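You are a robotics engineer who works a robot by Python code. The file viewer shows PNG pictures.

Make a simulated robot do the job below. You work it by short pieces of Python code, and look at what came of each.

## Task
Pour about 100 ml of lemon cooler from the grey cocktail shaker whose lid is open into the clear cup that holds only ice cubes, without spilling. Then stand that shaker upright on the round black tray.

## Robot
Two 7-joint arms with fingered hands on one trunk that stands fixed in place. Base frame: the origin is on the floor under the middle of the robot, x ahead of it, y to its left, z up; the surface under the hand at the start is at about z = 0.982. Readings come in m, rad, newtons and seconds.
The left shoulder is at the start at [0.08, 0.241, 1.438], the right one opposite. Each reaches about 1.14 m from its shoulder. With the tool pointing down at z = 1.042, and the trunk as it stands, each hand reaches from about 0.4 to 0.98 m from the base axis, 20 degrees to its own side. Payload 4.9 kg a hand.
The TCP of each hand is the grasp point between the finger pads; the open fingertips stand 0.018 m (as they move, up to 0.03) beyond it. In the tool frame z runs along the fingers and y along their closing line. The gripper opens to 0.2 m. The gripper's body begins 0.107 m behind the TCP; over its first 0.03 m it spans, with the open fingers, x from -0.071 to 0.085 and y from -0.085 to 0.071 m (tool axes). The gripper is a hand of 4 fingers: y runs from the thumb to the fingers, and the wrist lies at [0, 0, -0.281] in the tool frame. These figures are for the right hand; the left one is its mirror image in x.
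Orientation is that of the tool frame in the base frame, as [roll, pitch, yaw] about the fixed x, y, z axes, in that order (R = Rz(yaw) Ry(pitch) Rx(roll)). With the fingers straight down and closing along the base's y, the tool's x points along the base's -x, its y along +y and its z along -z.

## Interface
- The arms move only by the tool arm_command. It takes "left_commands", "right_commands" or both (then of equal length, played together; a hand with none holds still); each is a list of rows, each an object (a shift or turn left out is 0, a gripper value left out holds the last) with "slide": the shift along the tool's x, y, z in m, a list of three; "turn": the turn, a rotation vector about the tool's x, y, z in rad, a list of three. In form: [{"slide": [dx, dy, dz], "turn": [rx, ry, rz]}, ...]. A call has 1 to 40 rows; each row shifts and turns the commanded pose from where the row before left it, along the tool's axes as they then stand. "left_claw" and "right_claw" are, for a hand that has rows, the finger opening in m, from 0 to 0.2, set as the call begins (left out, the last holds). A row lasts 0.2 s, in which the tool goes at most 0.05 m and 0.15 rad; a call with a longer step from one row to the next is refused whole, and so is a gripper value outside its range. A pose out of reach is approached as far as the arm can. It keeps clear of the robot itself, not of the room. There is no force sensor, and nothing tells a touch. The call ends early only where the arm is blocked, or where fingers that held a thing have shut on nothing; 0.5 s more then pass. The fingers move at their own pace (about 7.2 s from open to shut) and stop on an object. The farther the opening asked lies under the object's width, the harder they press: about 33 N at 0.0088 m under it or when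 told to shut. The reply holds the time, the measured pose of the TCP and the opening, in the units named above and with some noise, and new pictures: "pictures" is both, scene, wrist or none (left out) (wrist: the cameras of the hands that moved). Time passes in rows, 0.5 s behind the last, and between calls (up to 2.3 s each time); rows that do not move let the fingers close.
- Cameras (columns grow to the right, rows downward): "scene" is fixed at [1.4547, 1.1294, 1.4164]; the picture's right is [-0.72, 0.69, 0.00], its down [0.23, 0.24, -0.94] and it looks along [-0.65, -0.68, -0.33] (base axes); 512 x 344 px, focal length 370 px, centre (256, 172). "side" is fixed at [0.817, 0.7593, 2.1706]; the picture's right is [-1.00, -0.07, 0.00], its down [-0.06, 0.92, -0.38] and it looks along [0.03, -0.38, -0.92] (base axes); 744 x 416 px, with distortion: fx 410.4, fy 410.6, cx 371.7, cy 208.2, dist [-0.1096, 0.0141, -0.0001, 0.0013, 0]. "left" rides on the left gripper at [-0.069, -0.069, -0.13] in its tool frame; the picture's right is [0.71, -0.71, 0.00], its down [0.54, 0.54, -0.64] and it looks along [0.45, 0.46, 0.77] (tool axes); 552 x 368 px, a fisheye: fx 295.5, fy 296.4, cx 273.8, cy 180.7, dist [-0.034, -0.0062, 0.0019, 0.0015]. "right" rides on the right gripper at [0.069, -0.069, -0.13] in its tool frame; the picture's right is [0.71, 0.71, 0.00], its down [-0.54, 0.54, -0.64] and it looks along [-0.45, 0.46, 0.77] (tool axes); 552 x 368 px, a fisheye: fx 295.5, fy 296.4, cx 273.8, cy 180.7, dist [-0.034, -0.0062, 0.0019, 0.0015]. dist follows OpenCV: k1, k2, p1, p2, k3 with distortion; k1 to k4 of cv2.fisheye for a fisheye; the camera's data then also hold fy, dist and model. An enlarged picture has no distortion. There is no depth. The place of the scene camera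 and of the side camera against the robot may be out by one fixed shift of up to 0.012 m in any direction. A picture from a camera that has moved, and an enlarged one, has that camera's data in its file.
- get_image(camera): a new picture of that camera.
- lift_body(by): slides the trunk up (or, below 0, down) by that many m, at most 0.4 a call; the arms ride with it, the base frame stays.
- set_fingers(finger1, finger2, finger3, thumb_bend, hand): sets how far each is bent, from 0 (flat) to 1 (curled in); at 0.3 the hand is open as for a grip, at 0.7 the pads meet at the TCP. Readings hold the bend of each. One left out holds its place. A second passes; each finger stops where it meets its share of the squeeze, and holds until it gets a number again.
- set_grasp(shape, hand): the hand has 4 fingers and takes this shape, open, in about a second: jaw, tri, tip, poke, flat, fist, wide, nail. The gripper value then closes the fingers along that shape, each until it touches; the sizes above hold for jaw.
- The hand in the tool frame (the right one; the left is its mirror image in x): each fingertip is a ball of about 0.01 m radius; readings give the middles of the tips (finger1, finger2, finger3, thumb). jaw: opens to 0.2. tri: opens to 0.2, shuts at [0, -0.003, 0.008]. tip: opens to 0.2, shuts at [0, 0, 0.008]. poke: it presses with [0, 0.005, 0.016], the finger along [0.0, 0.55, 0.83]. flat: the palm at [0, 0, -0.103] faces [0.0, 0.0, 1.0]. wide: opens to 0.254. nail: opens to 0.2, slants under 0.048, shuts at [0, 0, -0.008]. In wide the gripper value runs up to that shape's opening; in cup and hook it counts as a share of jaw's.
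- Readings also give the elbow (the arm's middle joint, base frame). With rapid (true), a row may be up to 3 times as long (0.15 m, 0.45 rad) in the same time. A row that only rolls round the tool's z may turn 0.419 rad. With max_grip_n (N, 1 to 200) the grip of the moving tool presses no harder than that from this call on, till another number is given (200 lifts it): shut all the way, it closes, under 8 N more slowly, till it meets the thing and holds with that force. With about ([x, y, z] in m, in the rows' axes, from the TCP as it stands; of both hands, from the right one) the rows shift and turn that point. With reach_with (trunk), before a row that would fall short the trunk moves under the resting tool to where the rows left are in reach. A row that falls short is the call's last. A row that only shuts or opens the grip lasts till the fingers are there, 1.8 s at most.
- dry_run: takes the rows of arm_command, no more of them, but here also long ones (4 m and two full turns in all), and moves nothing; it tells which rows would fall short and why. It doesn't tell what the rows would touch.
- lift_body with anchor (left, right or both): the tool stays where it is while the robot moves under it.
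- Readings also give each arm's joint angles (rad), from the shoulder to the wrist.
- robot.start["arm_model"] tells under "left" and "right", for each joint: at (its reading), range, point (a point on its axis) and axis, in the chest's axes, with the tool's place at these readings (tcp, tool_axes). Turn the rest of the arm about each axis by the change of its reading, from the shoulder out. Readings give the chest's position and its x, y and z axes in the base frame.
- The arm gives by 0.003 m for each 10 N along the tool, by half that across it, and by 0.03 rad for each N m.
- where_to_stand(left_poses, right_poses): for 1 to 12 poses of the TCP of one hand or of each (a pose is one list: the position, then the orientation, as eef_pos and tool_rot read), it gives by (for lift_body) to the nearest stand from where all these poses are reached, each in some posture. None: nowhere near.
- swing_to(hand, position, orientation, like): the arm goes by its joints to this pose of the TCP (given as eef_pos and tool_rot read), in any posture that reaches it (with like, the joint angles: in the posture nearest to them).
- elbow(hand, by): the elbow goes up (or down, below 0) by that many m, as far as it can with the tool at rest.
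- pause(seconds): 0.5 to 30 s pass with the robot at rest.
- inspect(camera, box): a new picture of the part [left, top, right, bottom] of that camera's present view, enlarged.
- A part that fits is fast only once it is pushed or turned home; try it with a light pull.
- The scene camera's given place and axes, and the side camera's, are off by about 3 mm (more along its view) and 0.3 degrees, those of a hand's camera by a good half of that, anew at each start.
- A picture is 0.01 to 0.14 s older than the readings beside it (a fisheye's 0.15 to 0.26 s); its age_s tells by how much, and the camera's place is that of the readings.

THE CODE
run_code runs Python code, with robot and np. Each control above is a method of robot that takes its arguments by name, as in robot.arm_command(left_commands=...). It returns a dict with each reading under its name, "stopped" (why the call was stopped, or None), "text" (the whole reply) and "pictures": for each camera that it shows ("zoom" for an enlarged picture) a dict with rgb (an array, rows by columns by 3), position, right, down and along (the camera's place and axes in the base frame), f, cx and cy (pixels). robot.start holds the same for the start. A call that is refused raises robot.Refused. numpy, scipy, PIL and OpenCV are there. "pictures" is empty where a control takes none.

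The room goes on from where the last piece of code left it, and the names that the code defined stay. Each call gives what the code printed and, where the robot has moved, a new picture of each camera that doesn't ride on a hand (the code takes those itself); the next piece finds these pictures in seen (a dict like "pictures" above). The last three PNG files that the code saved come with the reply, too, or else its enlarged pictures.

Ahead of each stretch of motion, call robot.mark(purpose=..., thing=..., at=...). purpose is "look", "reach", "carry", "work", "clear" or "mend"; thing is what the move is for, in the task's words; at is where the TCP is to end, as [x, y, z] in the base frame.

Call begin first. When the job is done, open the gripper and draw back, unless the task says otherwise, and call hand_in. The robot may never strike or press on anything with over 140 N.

Request:
begin()

```text
The code runs in /workdir/runs/start0.
clock: 0.0
left_eef_pos: [0.6079, 0.542, 1.4147]
left_tool_rot: [3.142, -0.002, -3.14]
left_grip_width: 0.2
left_shape: jaw
left_bend: [0.3, 0.3, 0.3, 0.3]
left_fingertips: [[-0.1093, 0.0002, 0.0084], [0.0, 0.1093, 0.0084], [0.1099, -0.0001, 0.0079], [0.0007, -0.1103, 0.0078]]
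left_joint angles: [1.316, 1.81, -1.225, 1.618, -1.306, 1.89, -1.182]
left_elbow: [0.2252, 0.6468, 1.5559]
right_eef_pos: [0.6767, -0.0396, 1.33]
right_tool_rot: [-3.14, -0.002, 3.141]
right_grip_width: 0.1999
right_shape: jaw
right_bend: [0.3, 0.3, 0.3, 0.3]
right_fingertips: [[0.1096, 0.0001, 0.0081], [0.0, 0.1093, 0.0083], [-0.1096, 0.0, 0.0076], [0.0004, -0.1096, 0.0074]]
right_joint angles: [0.398, 1.531, -1.129, 1.642, 1.557, -2.012, -0.34]
right_elbow: [0.5068, -0.3792, 1.4373]
trunk travel left (down, up): [-0.456, 0.384]
chest position: [0.0066, 0.0023, 1.438]
chest axes: [[1.0, 0.0004, -0.0047], [-0.0004, 1.0, -0.0019], [0.0047, 0.0019, 1.0]]
at 0 s; pictures: scene, side
```

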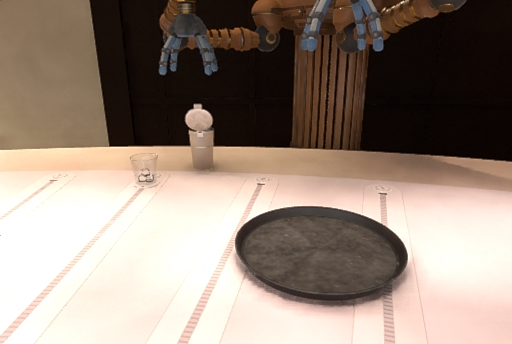

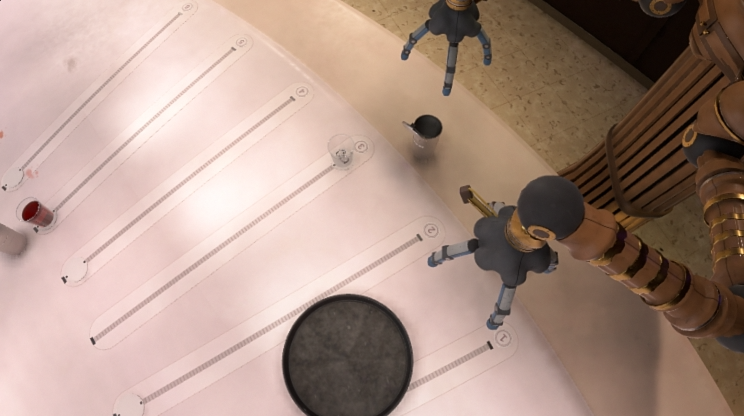

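```python
import cv2, json
from PIL import Image
print(robot.start.keys())
print(robot.start['arm_model'])
for k,v in robot.start['pictures'].items(): print(k,{a:b for a,b in v.items() if a!='rgb'})
z1=robot.inspect(camera='scene',box=[115,95,235,195])
z2=robot.inspect(camera='side',box=[390,100,460,170])
z3=robot.inspect(camera='side',box=[310,120,380,180])
print(z1['text'])
for z in (z1,z2,z3):
    v=z['pictures']['zoom'];print(v['rgb'].shape,{a:b for a,b in v.items() if a!='rgb'})
```

```text
dict_keys(['stopped', 'text', 'clock', 'left_eef_pos', 'left_tool_rot', 'left_grip_width', 'left_shape', 'left_bend', 'left_fingertips', 'left_joint angles', 'left_elbow', 'right_eef_pos', 'right_tool_rot', 'right_grip_width', 'right_shape', 'right_bend', 'right_fingertips', 'right_joint angles', 'right_elbow', 'trunk travel left (down, up)', 'chest position', 'chest axes', 'pictures', 'arm_model'])
{'left': {'at': [1.31598, 1.80921, -1.2254, 1.61862, -1.30463, 1.89089, -1.18246], 'range': [[-1.8675, 1.8675], [-1.15192, 2.16421], [-2.56563, 2.56563], [0.03491, 2.56563], [-2.86234, 2.86234], [-2.00713, 2.00713], [-3.00197, 3.00197]], 'point': [[0.0727, 0.2381, 0.1112], [0.0733, 0.2383, 0.0009], [0.106, 0.3644, 0.033], [0.2191, 0.6456, 0.1216], [0.3467, 0.6363, 0.1745], [0.5926, 0.5353, 0.2645], [0.5932, 0.5355, 0.1945]], 'axis': [[-0.0047, -0.0019, 1.0], [0.9677, -0.2521, 0.0041], [-0.2439, -0.9399, -0.239], [0.3879, 0.1313, -0.9123], [-0.8762, 0.3597, -0.3208], [0.378, 0.9258, 0.0057], [-0.0081, -0.0028, 1.0]], 'slides': [False, False, False, False, False, False, False], 'tcp': [0.5949, 0.5361, -0.0162], 'tool_axes': [[-1.0, -0.0007, -0.0081], [-0.0007, 1.0, 0.0028], [0.0081, 0.0028, -1.0]]}, 'right': {'at': [0.39759, 1.531, -1.12836, 1.64201, 1.55683, -2.01306, -0.33964], 'range':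 [[-1.8675, 1.8675], [-1.15192, 2.16421], [-2.56563, 2.56563], [0.03491, 2.56563], [-2.86234, 2.86234], [-2.00713, 2.00713], [-3.00197, 3.00197]], 'point': [[0.0727, -0.2438, 0.1104], [0.0733, -0.2436, 0.0], [0.1969, -0.2955, -0.0048], [0.5004, -0.3824, 0.0017], [0.5788, -0.2834, 0.0586], [0.6622, -0.0445, 0.18], [0.6628, -0.0443, 0.11]], 'axis': [[0.0047, 0.0019, -1.0], [-0.3871, -0.922, -0.0035], [0.9215, -0.3867, -0.0362], [-0.1368, -0.4103, 0.9016], [0.2971, 0.8513, 0.4325], [0.943, -0.3328, 0.0071], [0.0083, 0.0024, -1.0]], 'slides': [False, False, False, False, False, False, False], 'tcp': [0.6645, -0.0438, -0.1007], 'tool_axes': [[-1.0, -0.0004, -0.0084], [-0.0004, 1.0, 0.0024], [0.0083, 0.0024, -1.0]]}}
scene {'position': array([1.4547, 1.1294, 1.4164]), 'right': array([-0.7214,  0.6925,  0.    ]), 'down': array([ 0.2304,  0.24  , -0.9431]), 'along': array([-0.6531, -0.6803, -0.3326]), 'f': 369.9, 'cx': 256.0, 'cy': 172.0, 'age_s': 0.103}
right {'position': array([ 0.6081, -0.1073,  1.4621]), 'right': array([-7.085e-01,  7.058e-01, -1.000e-04]), 'down': array([0.5421, 0.5443, 0.6403]), 'along': array([ 0.4519,  0.4536, -0.7682]), 'f': 295.5, 'cx': 273.8, 'cy': 180.7, 'fy': 296.4, 'dist': array([-0.034 , -0.0062,  0.0019,  0.0015]), 'model': 'fisheye', 'age_s': 0.216}
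left {'position': array([0.6778, 0.4734, 1.5439]), 'right': array([-0.706 , -0.7082, -0.0009]), 'down': array([-0.5432,  0.5407,  0.6423]), 'along': array([-0.4544,  0.4539, -0.7664]), 'f': 295.5, 'cx': 273.8, 'cy': 180.7, 'fy': 296.4, 'dist': array([-0.034 , -0.0062,  0.0019,  0.0015]), 'model': 'fisheye', 'age_s': 0.196}
side {'position': array([0.817 , 0.7593, 2.1706]), 'right': array([-0.9978, -0.0664,  0.    ]), 'down': array([-0.0614,  0.9224, -0.3812]), 'along': array([ 0.0253, -0.3804, -0.9245]), 'f': 410.4, 'cx': 371.7, 'cy': 208.2, 'fy': 410.6, 'dist': array([-1.096e-01,  1.410e-02, -1.000e-04,  1.300e-03,  0.000e+00]), 'model': 'radial', 'age_s': 0.061}
3.44 times; it has an f, cx and cy of its own
(344, 512, 3) {'position': array([1.4547, 1.1294, 1.4164]), 'right': array([-0.7214,  0.6925,  0.    ]), 'down': array([ 0.2304,  0.24  , -0.9431]), 'along': array([-0.6531, -0.6803, -0.3326]), 'f': 1272.4, 'cx': 534.6, 'cy': 264.9, 'age_s': 0.103}
(417, 744, 3) {'position': array([0.817 , 0.7593, 2.1706]), 'right': array([-0.9978, -0.0664,  0.    ]), 'down': array([-0.0614,  0.9224, -0.3812]), 'along': array([ 0.0253, -0.3804, -0.9245]), 'f': 2400.8, 'cx': 57.1, 'cy': 640.4, 'age_s': 0.061}
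(417, 744, 3) {'position': array([0.817 , 0.7593, 2.1706]), 'right': array([-0.9978, -0.0664,  0.    ]), 'down': array([-0.0614,  0.9224, -0.3812]), 'along': array([ 0.0253, -0.3804, -0.9245]), 'f': 2821.1, 'cx': 557.2, 'cy': 611.0, 'age_s': 0.061}
at 0 s; pictures: 002_zoom.png, 003_zoom.png, 004_zoom.png
```

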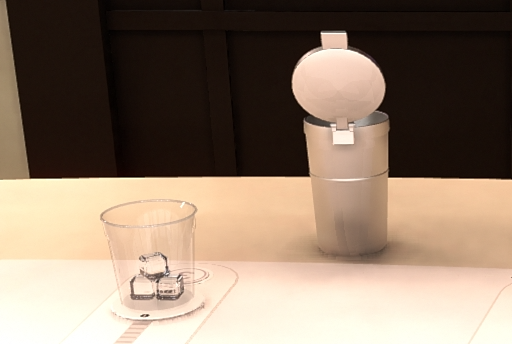

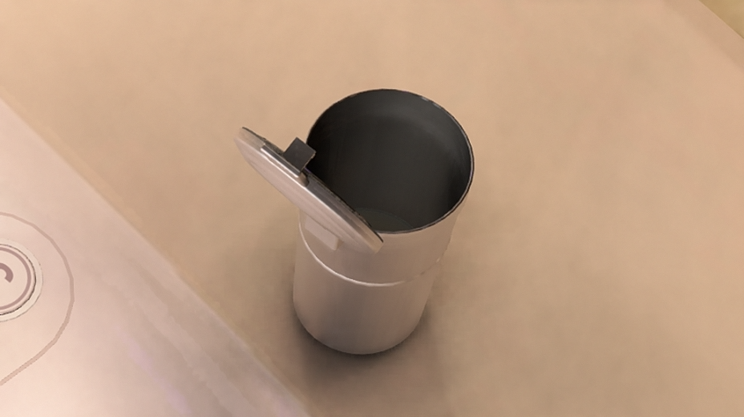

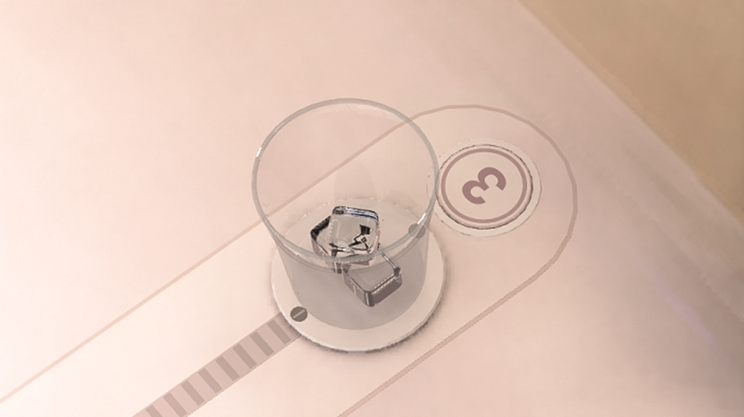

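```python
Z={'sc1':z1['pictures']['zoom'],'sd_sh':z2['pictures']['zoom'],'sd_cup':z3['pictures']['zoom']}
def save(p,name,s=1):
    im=Image.fromarray(p['rgb'] if isinstance(p,dict) else p)
    if s!=1: im=im.resize((int(im.width*s),int(im.height*s)),Image.LANCZOS)
    im.save(name)
r=robot.get_image(camera='right');Z['r0']=r['pictures']['right']
r=robot.get_image(camera='left');Z['l0']=r['pictures']['left']
r=robot.inspect(camera='side',box=[0,170,130,290]);Z['sd_other']=r['pictures']['zoom']
save(Z['r0'],'r0.png',2);save(Z['l0'],'l0.png',2);save(Z['sd_other'],'o.png')
```

```text
at 0 s; pictures: r0.png, l0.png, o.png
```

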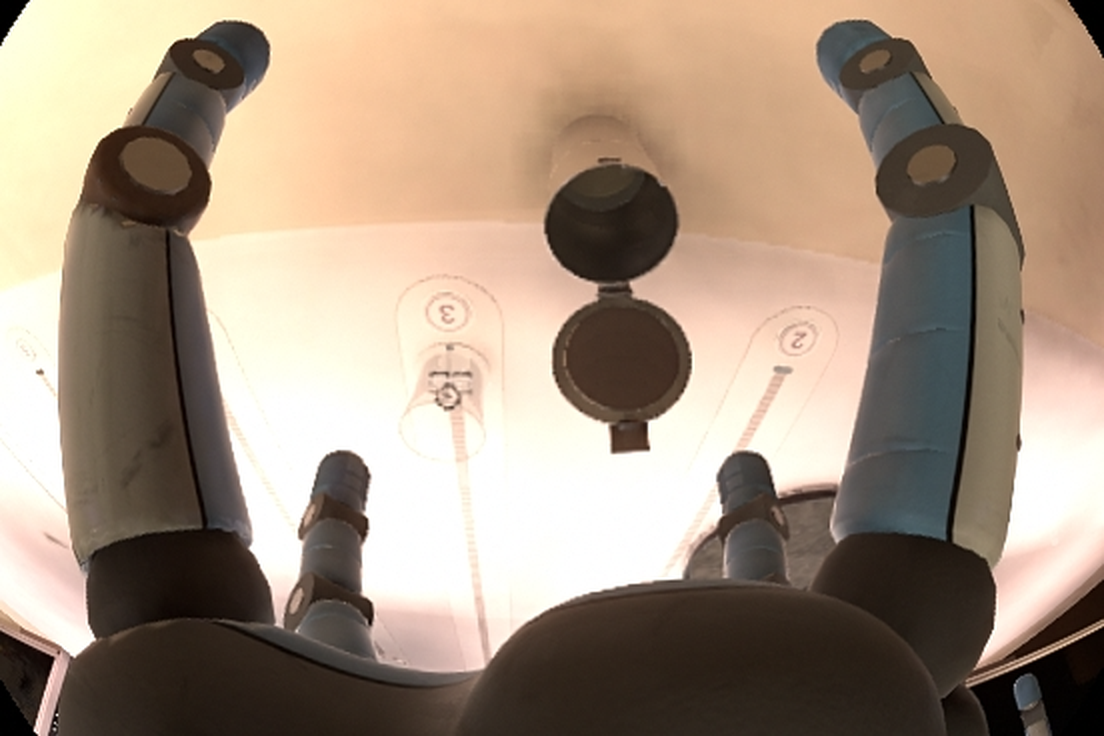

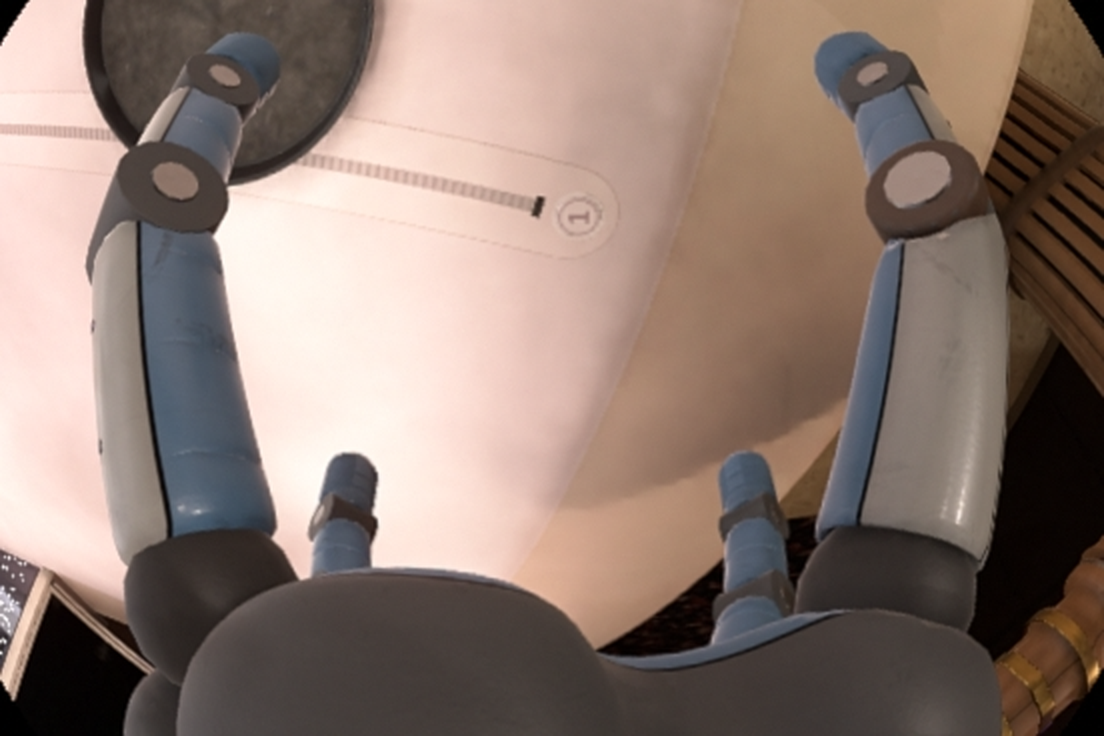

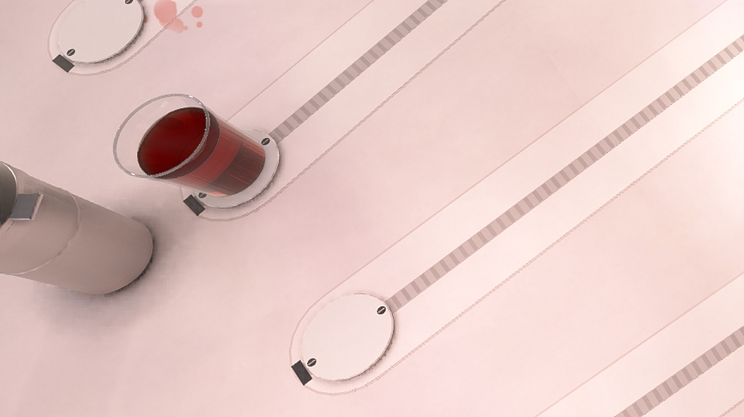

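```python
r=robot.inspect(camera='right',box=[260,45,350,150]);Z['r_sh']=r['pictures']['zoom']
r=robot.inspect(camera='scene',box=[172,118,232,174]);Z['sc_sh']=r['pictures']['zoom']
r=robot.inspect(camera='scene',box=[115,145,175,195]);Z['sc_cup']=r['pictures']['zoom']
for k in ('r_sh','sc_sh','sc_cup'):
    save(Z[k],k+'.png',2);print(k,Z[k]['rgb'].shape,{a:b for a,b in Z[k].items() if a!='rgb'})
```

```text
r_sh (552, 552, 3) {'position': array([ 0.6081, -0.1073,  1.4621]), 'right': array([-7.085e-01,  7.058e-01, -1.000e-04]), 'down': array([0.5421, 0.5443, 0.6403]), 'along': array([ 0.4519,  0.4536, -0.7682]), 'f': 1354.4, 'cx': 115.2, 'cy': 692.7, 'age_s': 0.216}
sc_sh (344, 512, 3) {'position': array([1.4547, 1.1294, 1.4164]), 'right': array([-0.7214,  0.6925,  0.    ]), 'down': array([ 0.2304,  0.24  , -0.9431]), 'along': array([-0.6531, -0.6803, -0.3326]), 'f': 2272.1, 'cx': 587.7, 'cy': 331.7, 'age_s': 0.103}
sc_cup (344, 512, 3) {'position': array([1.4547, 1.1294, 1.4164]), 'right': array([-0.7214,  0.6925,  0.    ]), 'down': array([ 0.2304,  0.24  , -0.9431]), 'along': array([-0.6531, -0.6803, -0.3326]), 'f': 2544.7, 'cx': 1019.7, 'cy': 185.8, 'age_s': 0.103}
at 0 s; pictures: r_sh.png, sc_sh.png, sc_cup.png
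```

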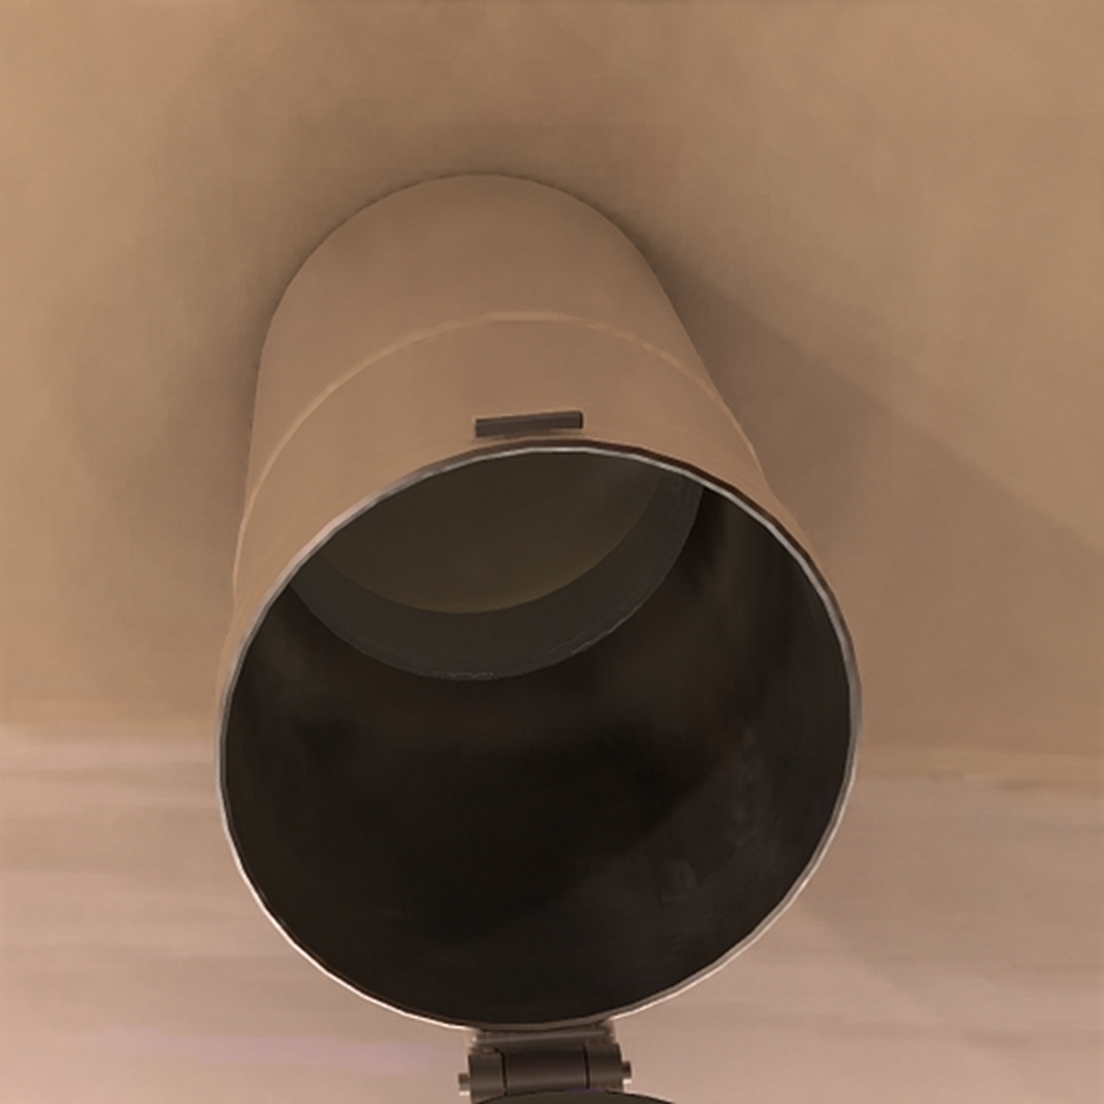

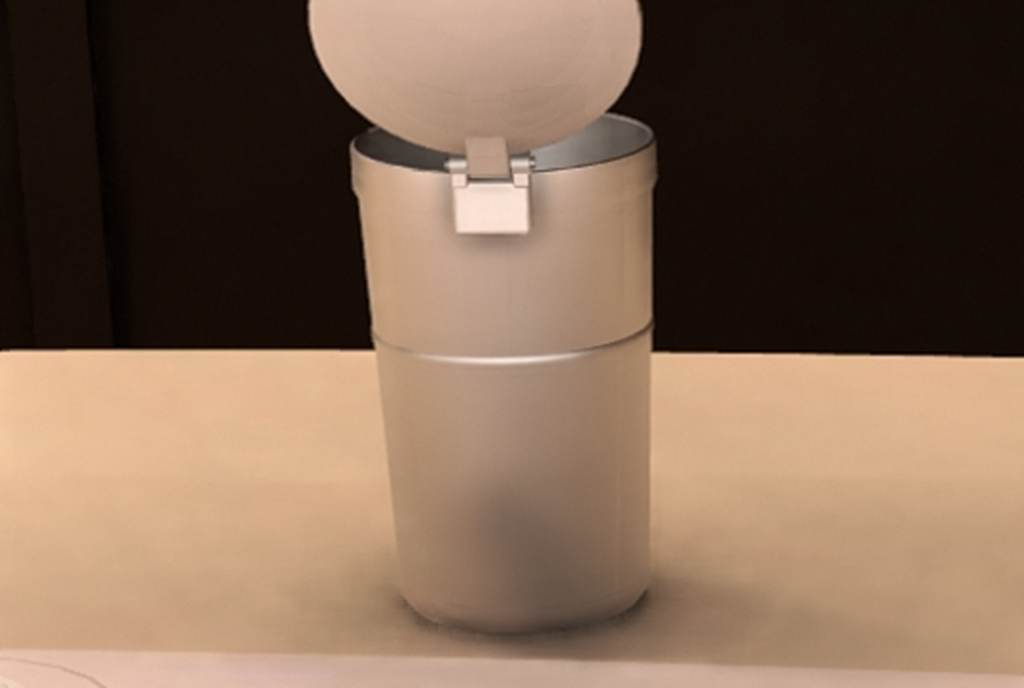

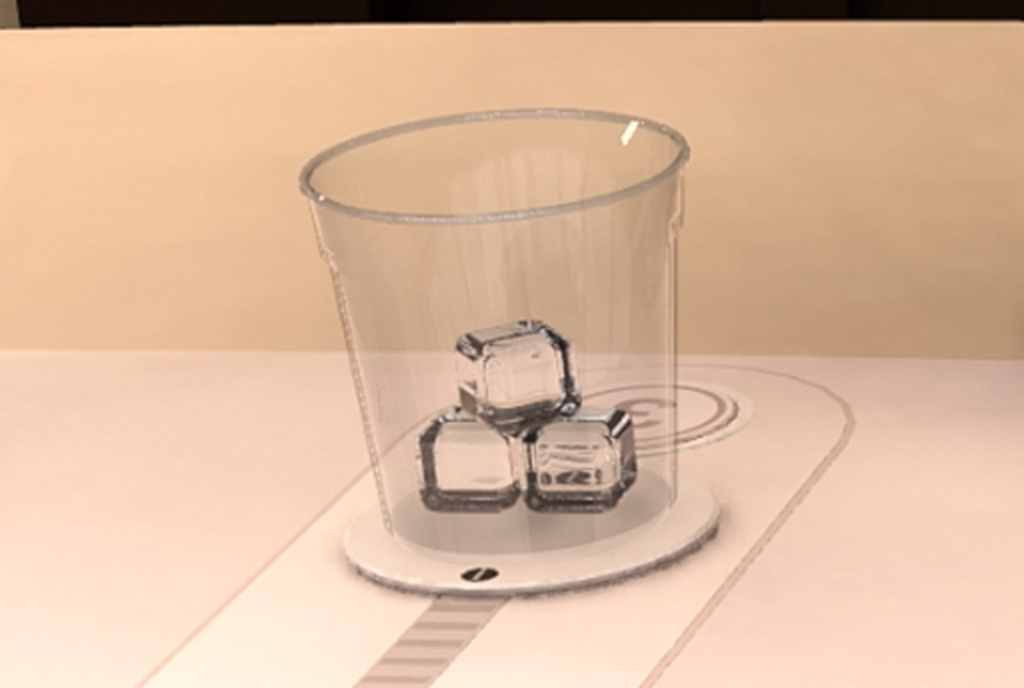

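```python
from scipy.optimize import least_squares, brentq
from scipy.spatial.transform import Rotation as Rot
def axes(p):
    M=np.array([p['right'],p['down'],p['along']],float)
    U,_,V=np.linalg.svd(M);return U@V
def proj(p,X):
    X=np.atleast_2d(X);c=(X-p['position'])@axes(p).T
    x=c[:,0]/c[:,2];y=c[:,1]/c[:,2];m=p.get('model')
    if m=='fisheye':
        r=np.hypot(c[:,0],c[:,1]);th=np.arctan2(r,c[:,2]);k=p['dist']
        td=th*(1+k[0]*th**2+k[1]*th**4+k[2]*th**6+k[3]*th**8);x=c[:,0]/r*td;y=c[:,1]/r*td
    elif m=='radial':
        k1,k2,p1,p2,k3=p['dist'];r2=x*x+y*y;q=1+k1*r2+k2*r2*r2+k3*r2**3
        x,y=x*q+2*p1*x*y+p2*(r2+2*x*x),y*q+p1*(r2+2*y*y)+2*p2*x*y
    return np.c_[p['f']*x+p['cx'],p.get('fy',p['f'])*y+p['cy']]
def ray(p,uv):
    uv=np.atleast_2d(np.array(uv,float));K=np.array([[p['f'],0,p['cx']],[0,p.get('fy',p['f']),p['cy']],[0,0,1.]]);m=p.get('model')
    if m=='fisheye': n=cv2.fisheye.undistortPoints(uv[:,None],K,np.array(p['dist'],float))[:,0]
    elif m=='radial': n=cv2.undistortPoints(uv[:,None],K,np.array(p['dist'],float))[:,0]
    else: n=(uv-K[:2,2])/p['f']
    d=np.c_[n,np.ones(len(n))]@axes(p);return d/np.linalg.norm(d,axis=1)[:,None]
def onz(p,uv,z):
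    d=ray(p,uv);return p['position']+d*((z-p['position'][2])/d[:,2])[:,None]
def tri(*obs):
    A=np.zeros((3,3));b=np.zeros(3)
    for p,uv in obs:
        d=ray(p,uv)[0];M=np.eye(3)-np.outer(d,d);A+=M;b+=M@p['position']
    X=np.linalg.solve(A,b)
    return X,[np.linalg.norm(np.cross(ray(p,uv)[0],X-p['position'])) for p,uv in obs]
def circ(c,r,n=360):
    t=np.linspace(0,2*np.pi,n);return np.array(c)+r*np.c_[np.cos(t),np.sin(t),0*t]
def fit2d(P):
    A=np.c_[2*P[:,:2],np.ones(len(P))];s=np.linalg.lstsq(A,(P[:,:2]**2).sum(1),rcond=None)[0]
    r=np.sqrt(s[2]+s[0]**2+s[1]**2);return np.r_[s[:2],r,np.std(np.linalg.norm(P[:,:2]-s[:2],axis=1)-r)]
def fitc(obs,x0):
    def f(x):
        o=[]
        for p,uv in obs:
            q=proj(p,circ(x[:3],x[3],3000));d=np.linalg.norm(np.array(uv)[:,None]-q[None],axis=2).min(1)
            o+=list(d*np.linalg.norm(x[:3]-p['position'])/p['f']*1000)
        return np.array(o)
    s=least_squares(f,x0,diff_step=1e-4,x_scale=0.01);return s.x,np.sqrt(np.mean(s.fun**2))
def overlay(p,curves,name,s=2,gam=1):
    im=np.array(Image.fromarray(p['rgb']).resize((p['rgb'].shape[1]*s,p['rgb'].shape[0]*s),Image.LANCZOS))
    im=(255*(im/255.)**gam).astype(np.uint8)
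    for C in curves:
        q=proj(p,C)*s
        for u in q: 
            if np.all(np.abs(u)<1e4): cv2.circle(im,(int(round(u[0])),int(round(u[1]))),1,(0,255,0),-1)
    Image.fromarray(im).save(name)
np.set_printoptions(precision=4,suppress=True,linewidth=150)
o_r=(Z['r_sh'],np.array([(550,440),(861,710),(216,760),(540,1032),(700,478),(290,568),(806,551),(784,895),(295,947),(400,478),(660,997)])/2)
o_sd=(Z['sd_sh'],[(385,89),(475,163),(390,234),(430,99),(455,208),(325,110),(468,136)])
o_sc=(Z['sc_sh'],np.array([(350,146),(657,136),(560,170),(420,170),(610,113),(630,157),(375,125)])/2)
print('rim',fitc([o_r,o_sd,o_sc],[0.69,-0.03,1.12,0.04]))
for z in (1.11,1.115,1.12,1.125): print(z,[fit2d(onz(p,uv,z)) for p,uv in (o_r,o_sd,o_sc)])
c_sd=(Z['sd_cup'],[(345,101),(254,180),(437,180),(345,261),(280,124),(410,122),(412,236),(280,238)])
c_sc=(Z['sc_cup'],np.array([(304,184),(686,150),(540,113),(450,219),(400,133),(600,200),(350,212),(640,122)])/2)
print('cup rim',fitc([c_sd,c_sc],[0.95,0.03,1.07,0.04]))
for z in (1.07,1.075,1.08,1.085): print(z,[fit2d(onz(p,uv,z)) for p,uv in (c_sd,c_sc)])
print('screw',tri((Z['sd_cup'],(299,314)),(Z['sc_cup'],(240,287.5))))
print('3',tri((Z['sd_cup'],(485,186)),(Z['r0'],(224,156))))
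r=robot.inspect(camera='right',box=[185,135,265,240]);Z['r_cup']=r['pictures']['zoom'];save(Z['r_cup'],'rc.png',2)
r=robot.inspect(camera='right',box=[265,130,360,235]);Z['r_lid']=r['pictures']['zoom'];save(Z['r_lid'],'rl.png',2)
r=robot.inspect(camera='scene',box=[225,190,420,315]);Z['sc_tray']=r['pictures']['zoom'];save(Z['sc_tray'],'tr.png',2)
```

```text
rim (array([0.6969, 0.0471, 1.1188, 0.0448]), np.float64(3.001987335344795))
1.11 [array([0.7029, 0.0489, 0.0453, 0.0005]), array([0.6916, 0.0414, 0.0445, 0.0004]), array([0.67  , 0.0203, 0.0458, 0.0006])]
1.115 [array([0.7016, 0.0467, 0.0446, 0.0005]), array([0.6922, 0.0448, 0.0443, 0.0004]), array([0.6828, 0.0384, 0.0451, 0.0006])]
1.12 [array([0.7002, 0.0445, 0.044 , 0.0005]), array([0.6928, 0.0481, 0.0441, 0.0004]), array([0.6956, 0.0565, 0.0443, 0.0006])]
1.125 [array([0.6989, 0.0423, 0.0433, 0.0005]), array([0.6934, 0.0515, 0.0439, 0.0004]), array([0.7084, 0.0746, 0.0436, 0.0006])]
cup rim (array([0.9539, 0.1118, 1.084 , 0.0409]), np.float64(0.6345621707884663))
1.07 [array([0.9562, 0.1031, 0.0416, 0.0004]), array([0.9323, 0.0705, 0.0417, 0.001 ])]
1.075 [array([0.9556, 0.1061, 0.0414, 0.0004]), array([0.9398, 0.0858, 0.0411, 0.0009])]
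1.08 [array([0.9549, 0.1091, 0.0412, 0.0004]), array([0.9474, 0.1011, 0.0405, 0.0009])]
1.085 [array([0.9543, 0.1121, 0.041 , 0.0004]), array([0.9549, 0.1163, 0.0399, 0.0009])]
screw (array([0.9794, 0.1357, 1.    ]), [np.float64(0.0006156068787225713), np.float64(0.0006156068787228871)])
3 (array([0.9016, 0.0563, 0.9978]), [np.float64(0.004041775557212712), np.float64(0.004041775557212794)])
at 0 s; pictures: rc.png, rl.png, tr.png
```

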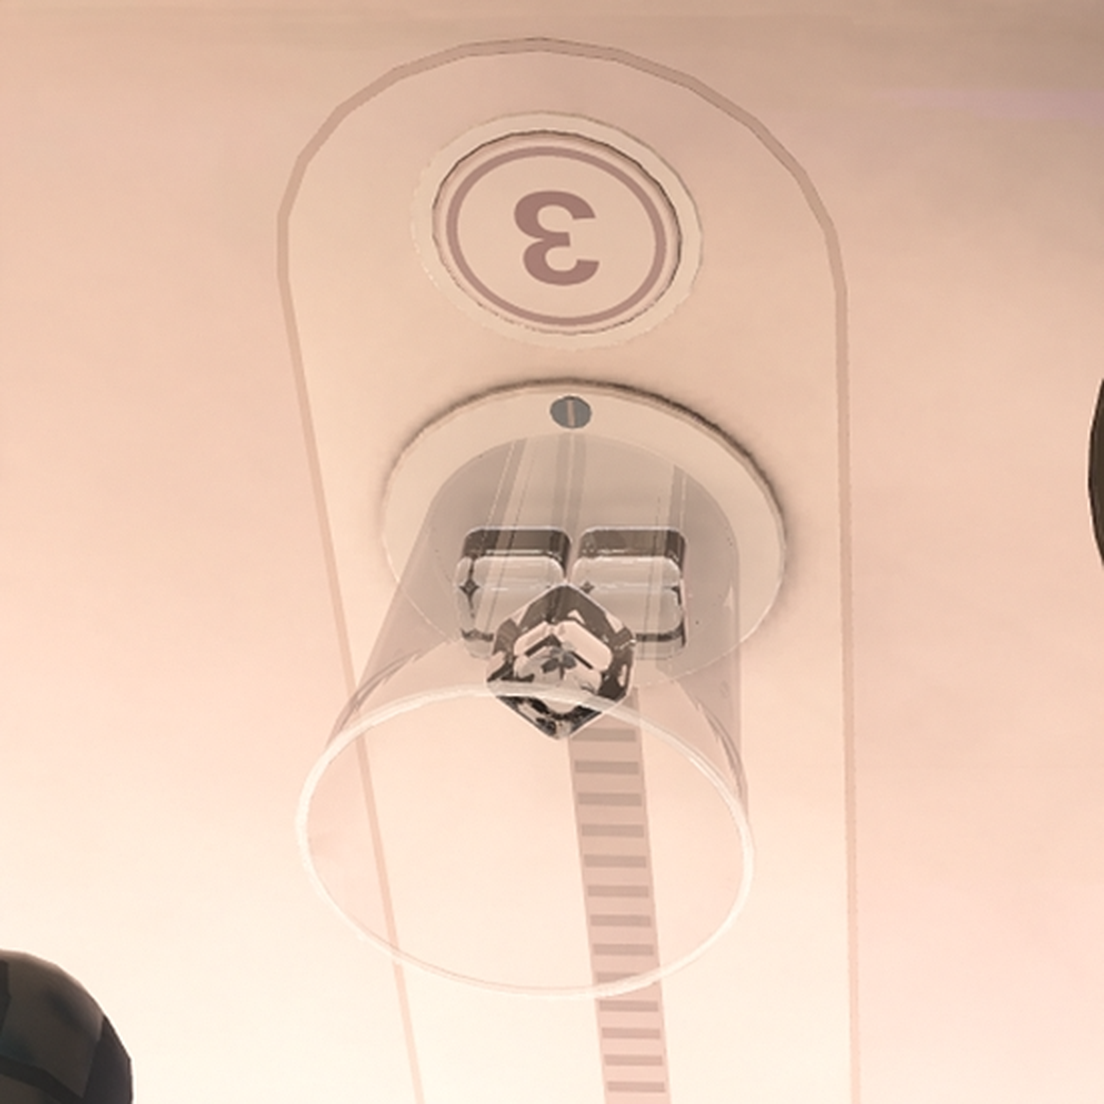

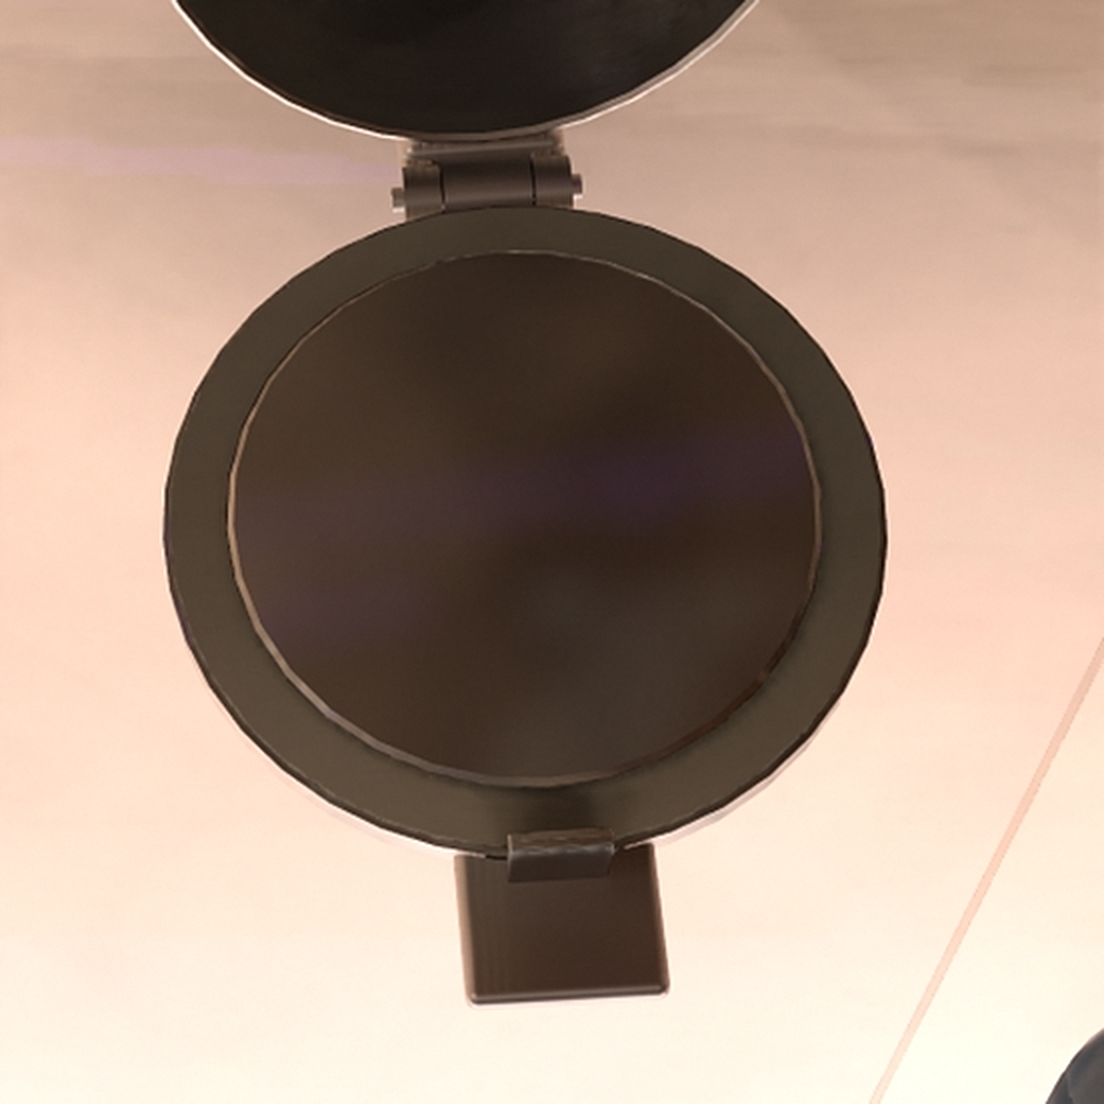

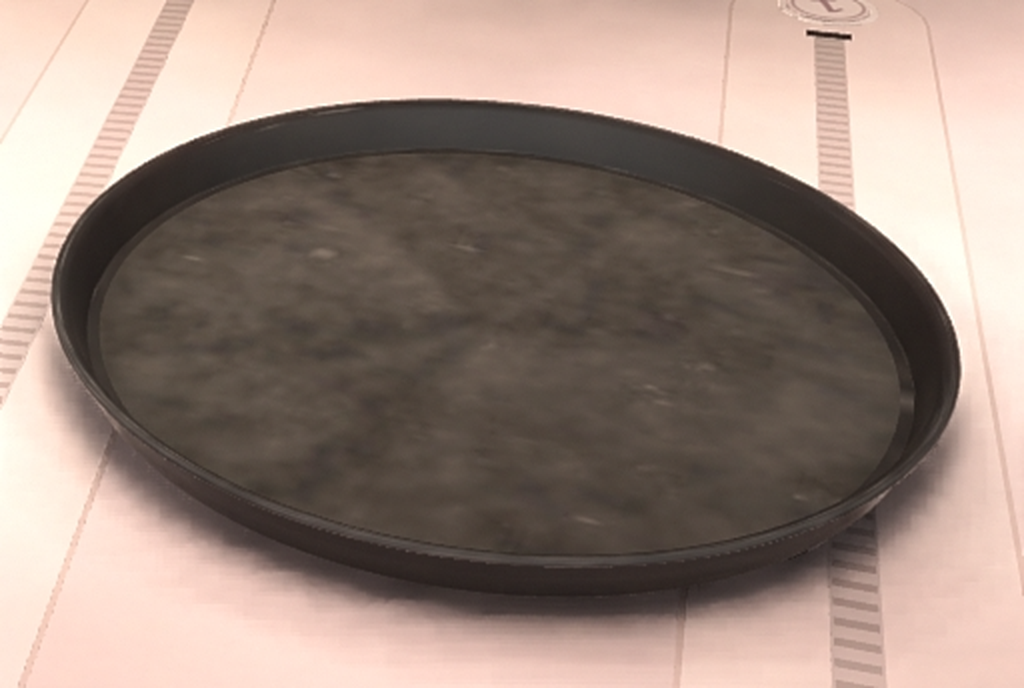

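```python
def insp(cam,box,key):
    r=robot.inspect(camera=cam,box=[int(b) for b in box]);Z[key]=r['pictures']['zoom'];return Z[key]
def mosaic(keys,name,s=1):
    ims=[Z[k]['rgb'] for k in keys];H=max(i.shape[0] for i in ims)
    save(np.hstack([np.pad(i,((0,H-i.shape[0]),(0,0),(0,0))) for i in ims]),name,s);print(keys,[i.shape for i in ims])
insp('left',[255,80,320,135],'l_b1');insp('side',[470,315,530,365],'sd_b1');insp('scene',[355,170,415,210],'sc_b1')
insp('right',[370,145,430,200],'r_b2');insp('side',[400,210,460,255],'sd_b2');insp('scene',[235,160,295,200],'sc_b2')
insp('side',[270,285,430,415],'sd_tray')
mosaic(['l_b1','sd_b1','sc_b1'],'b1.png');mosaic(['r_b2','sd_b2','sc_b2'],'b2.png');save(Z['sd_tray'],'t.png',2)
```

```text
['l_b1', 'sd_b1', 'sc_b1'] [(552, 552, 3), (417, 744, 3), (344, 512, 3)]
['r_b2', 'sd_b2', 'sc_b2'] [(552, 552, 3), (417, 744, 3), (344, 512, 3)]
at 0 s; pictures: b1.png, b2.png, t.png
```

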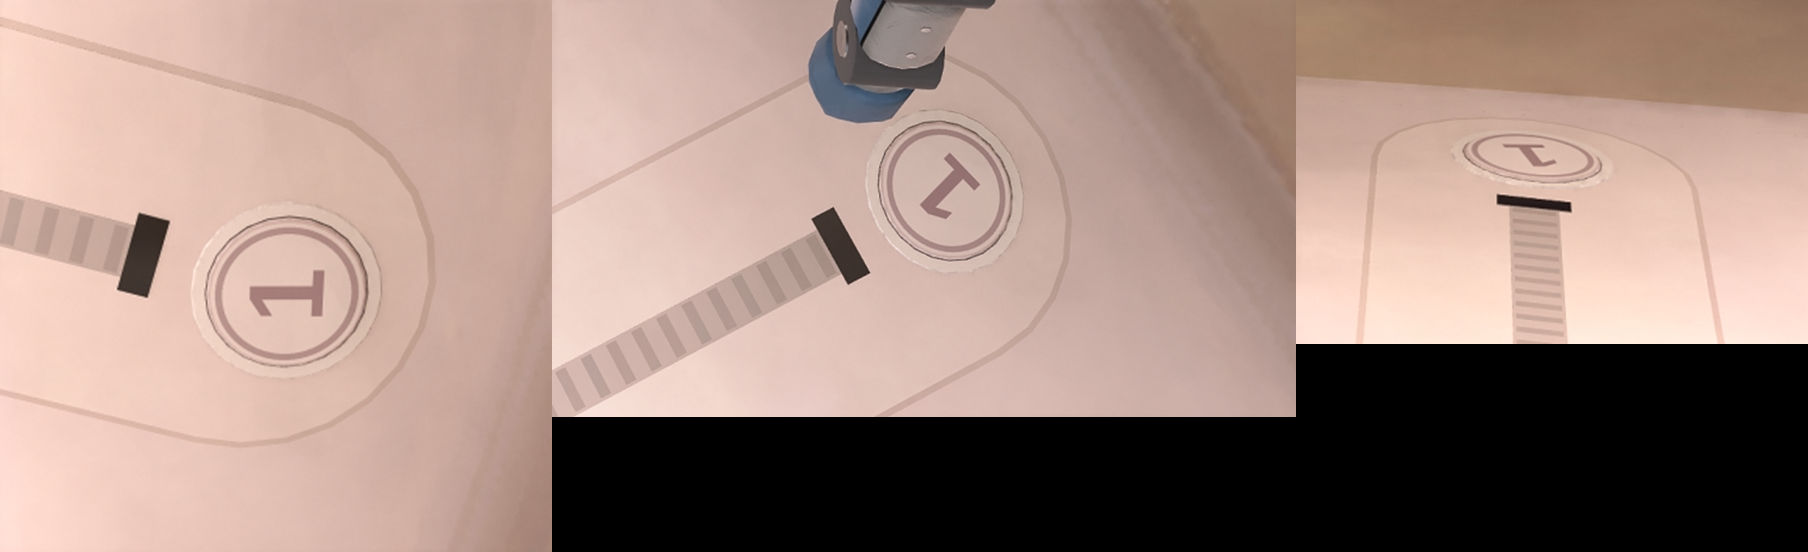

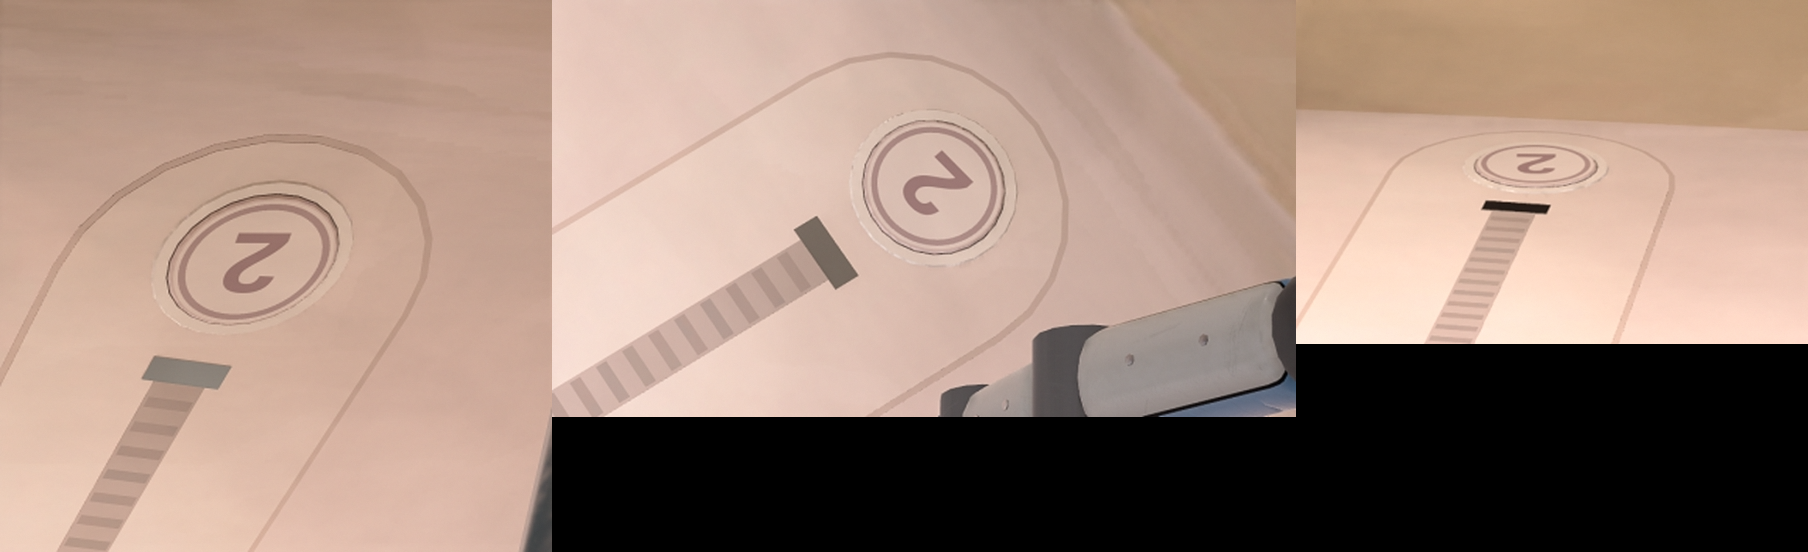

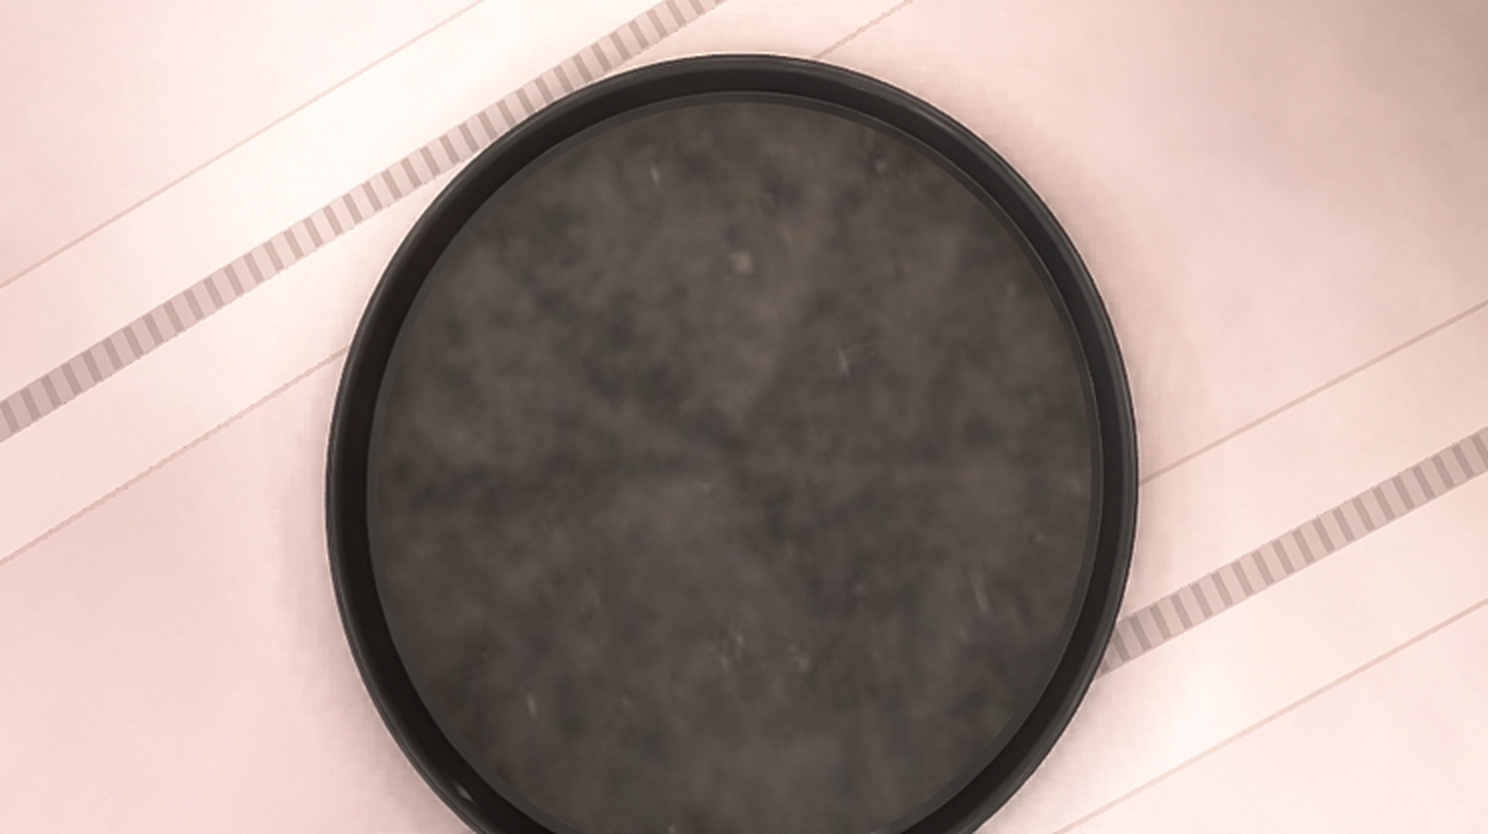

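```python
S0=robot.start
def pose(r,h='right'):
    return np.array(r[h+'_eef_pos'],float),Rot.from_euler('xyz',r[h+'_tool_rot']).as_matrix()
def tipsw(r,h='right'):
    p,R=pose(r,h);return p+np.array(r[h+'_fingertips'])@R.T
def ball(p,c,r=0.01):
    d=c-p['position'];d/=np.linalg.norm(d);a=np.cross(d,[0.3,0.2,1]);a/=np.linalg.norm(a);b=np.cross(d,a);t=np.linspace(0,6.28,30)[:,None]
    return np.vstack([c+r*(np.cos(t)*a+np.sin(t)*b),c])
insp('scene',[140,0,240,80],'sc_rh');insp('side',[390,0,505,105],'sd_rh');insp('scene',[295,0,395,60],'sc_lh')
for k,h in (('sc_rh','right'),('sd_rh','right'),('sc_lh','left')):
    overlay(Z[k],[ball(Z[k],c) for c in tipsw(S0,h)],k+'.png');print(proj(Z[k],tipsw(S0,h))*2)
```

```text
[[697.0113 583.3303]
 [643.8855 611.0504]
 [255.0949 608.7692]
 [348.6223 581.2488]]
[[1011.1707  485.6149]
 [ 703.3591  718.2718]
 [ 397.2715  453.1701]
 [ 704.5788  237.7947]]
[[138.083  472.078 ]
 [802.9385 471.4274]
 [644.2509 461.8785]
 [ 71.0819 462.0415]]
at 0 s; pictures: sc_rh.png, sd_rh.png, sc_lh.png
```

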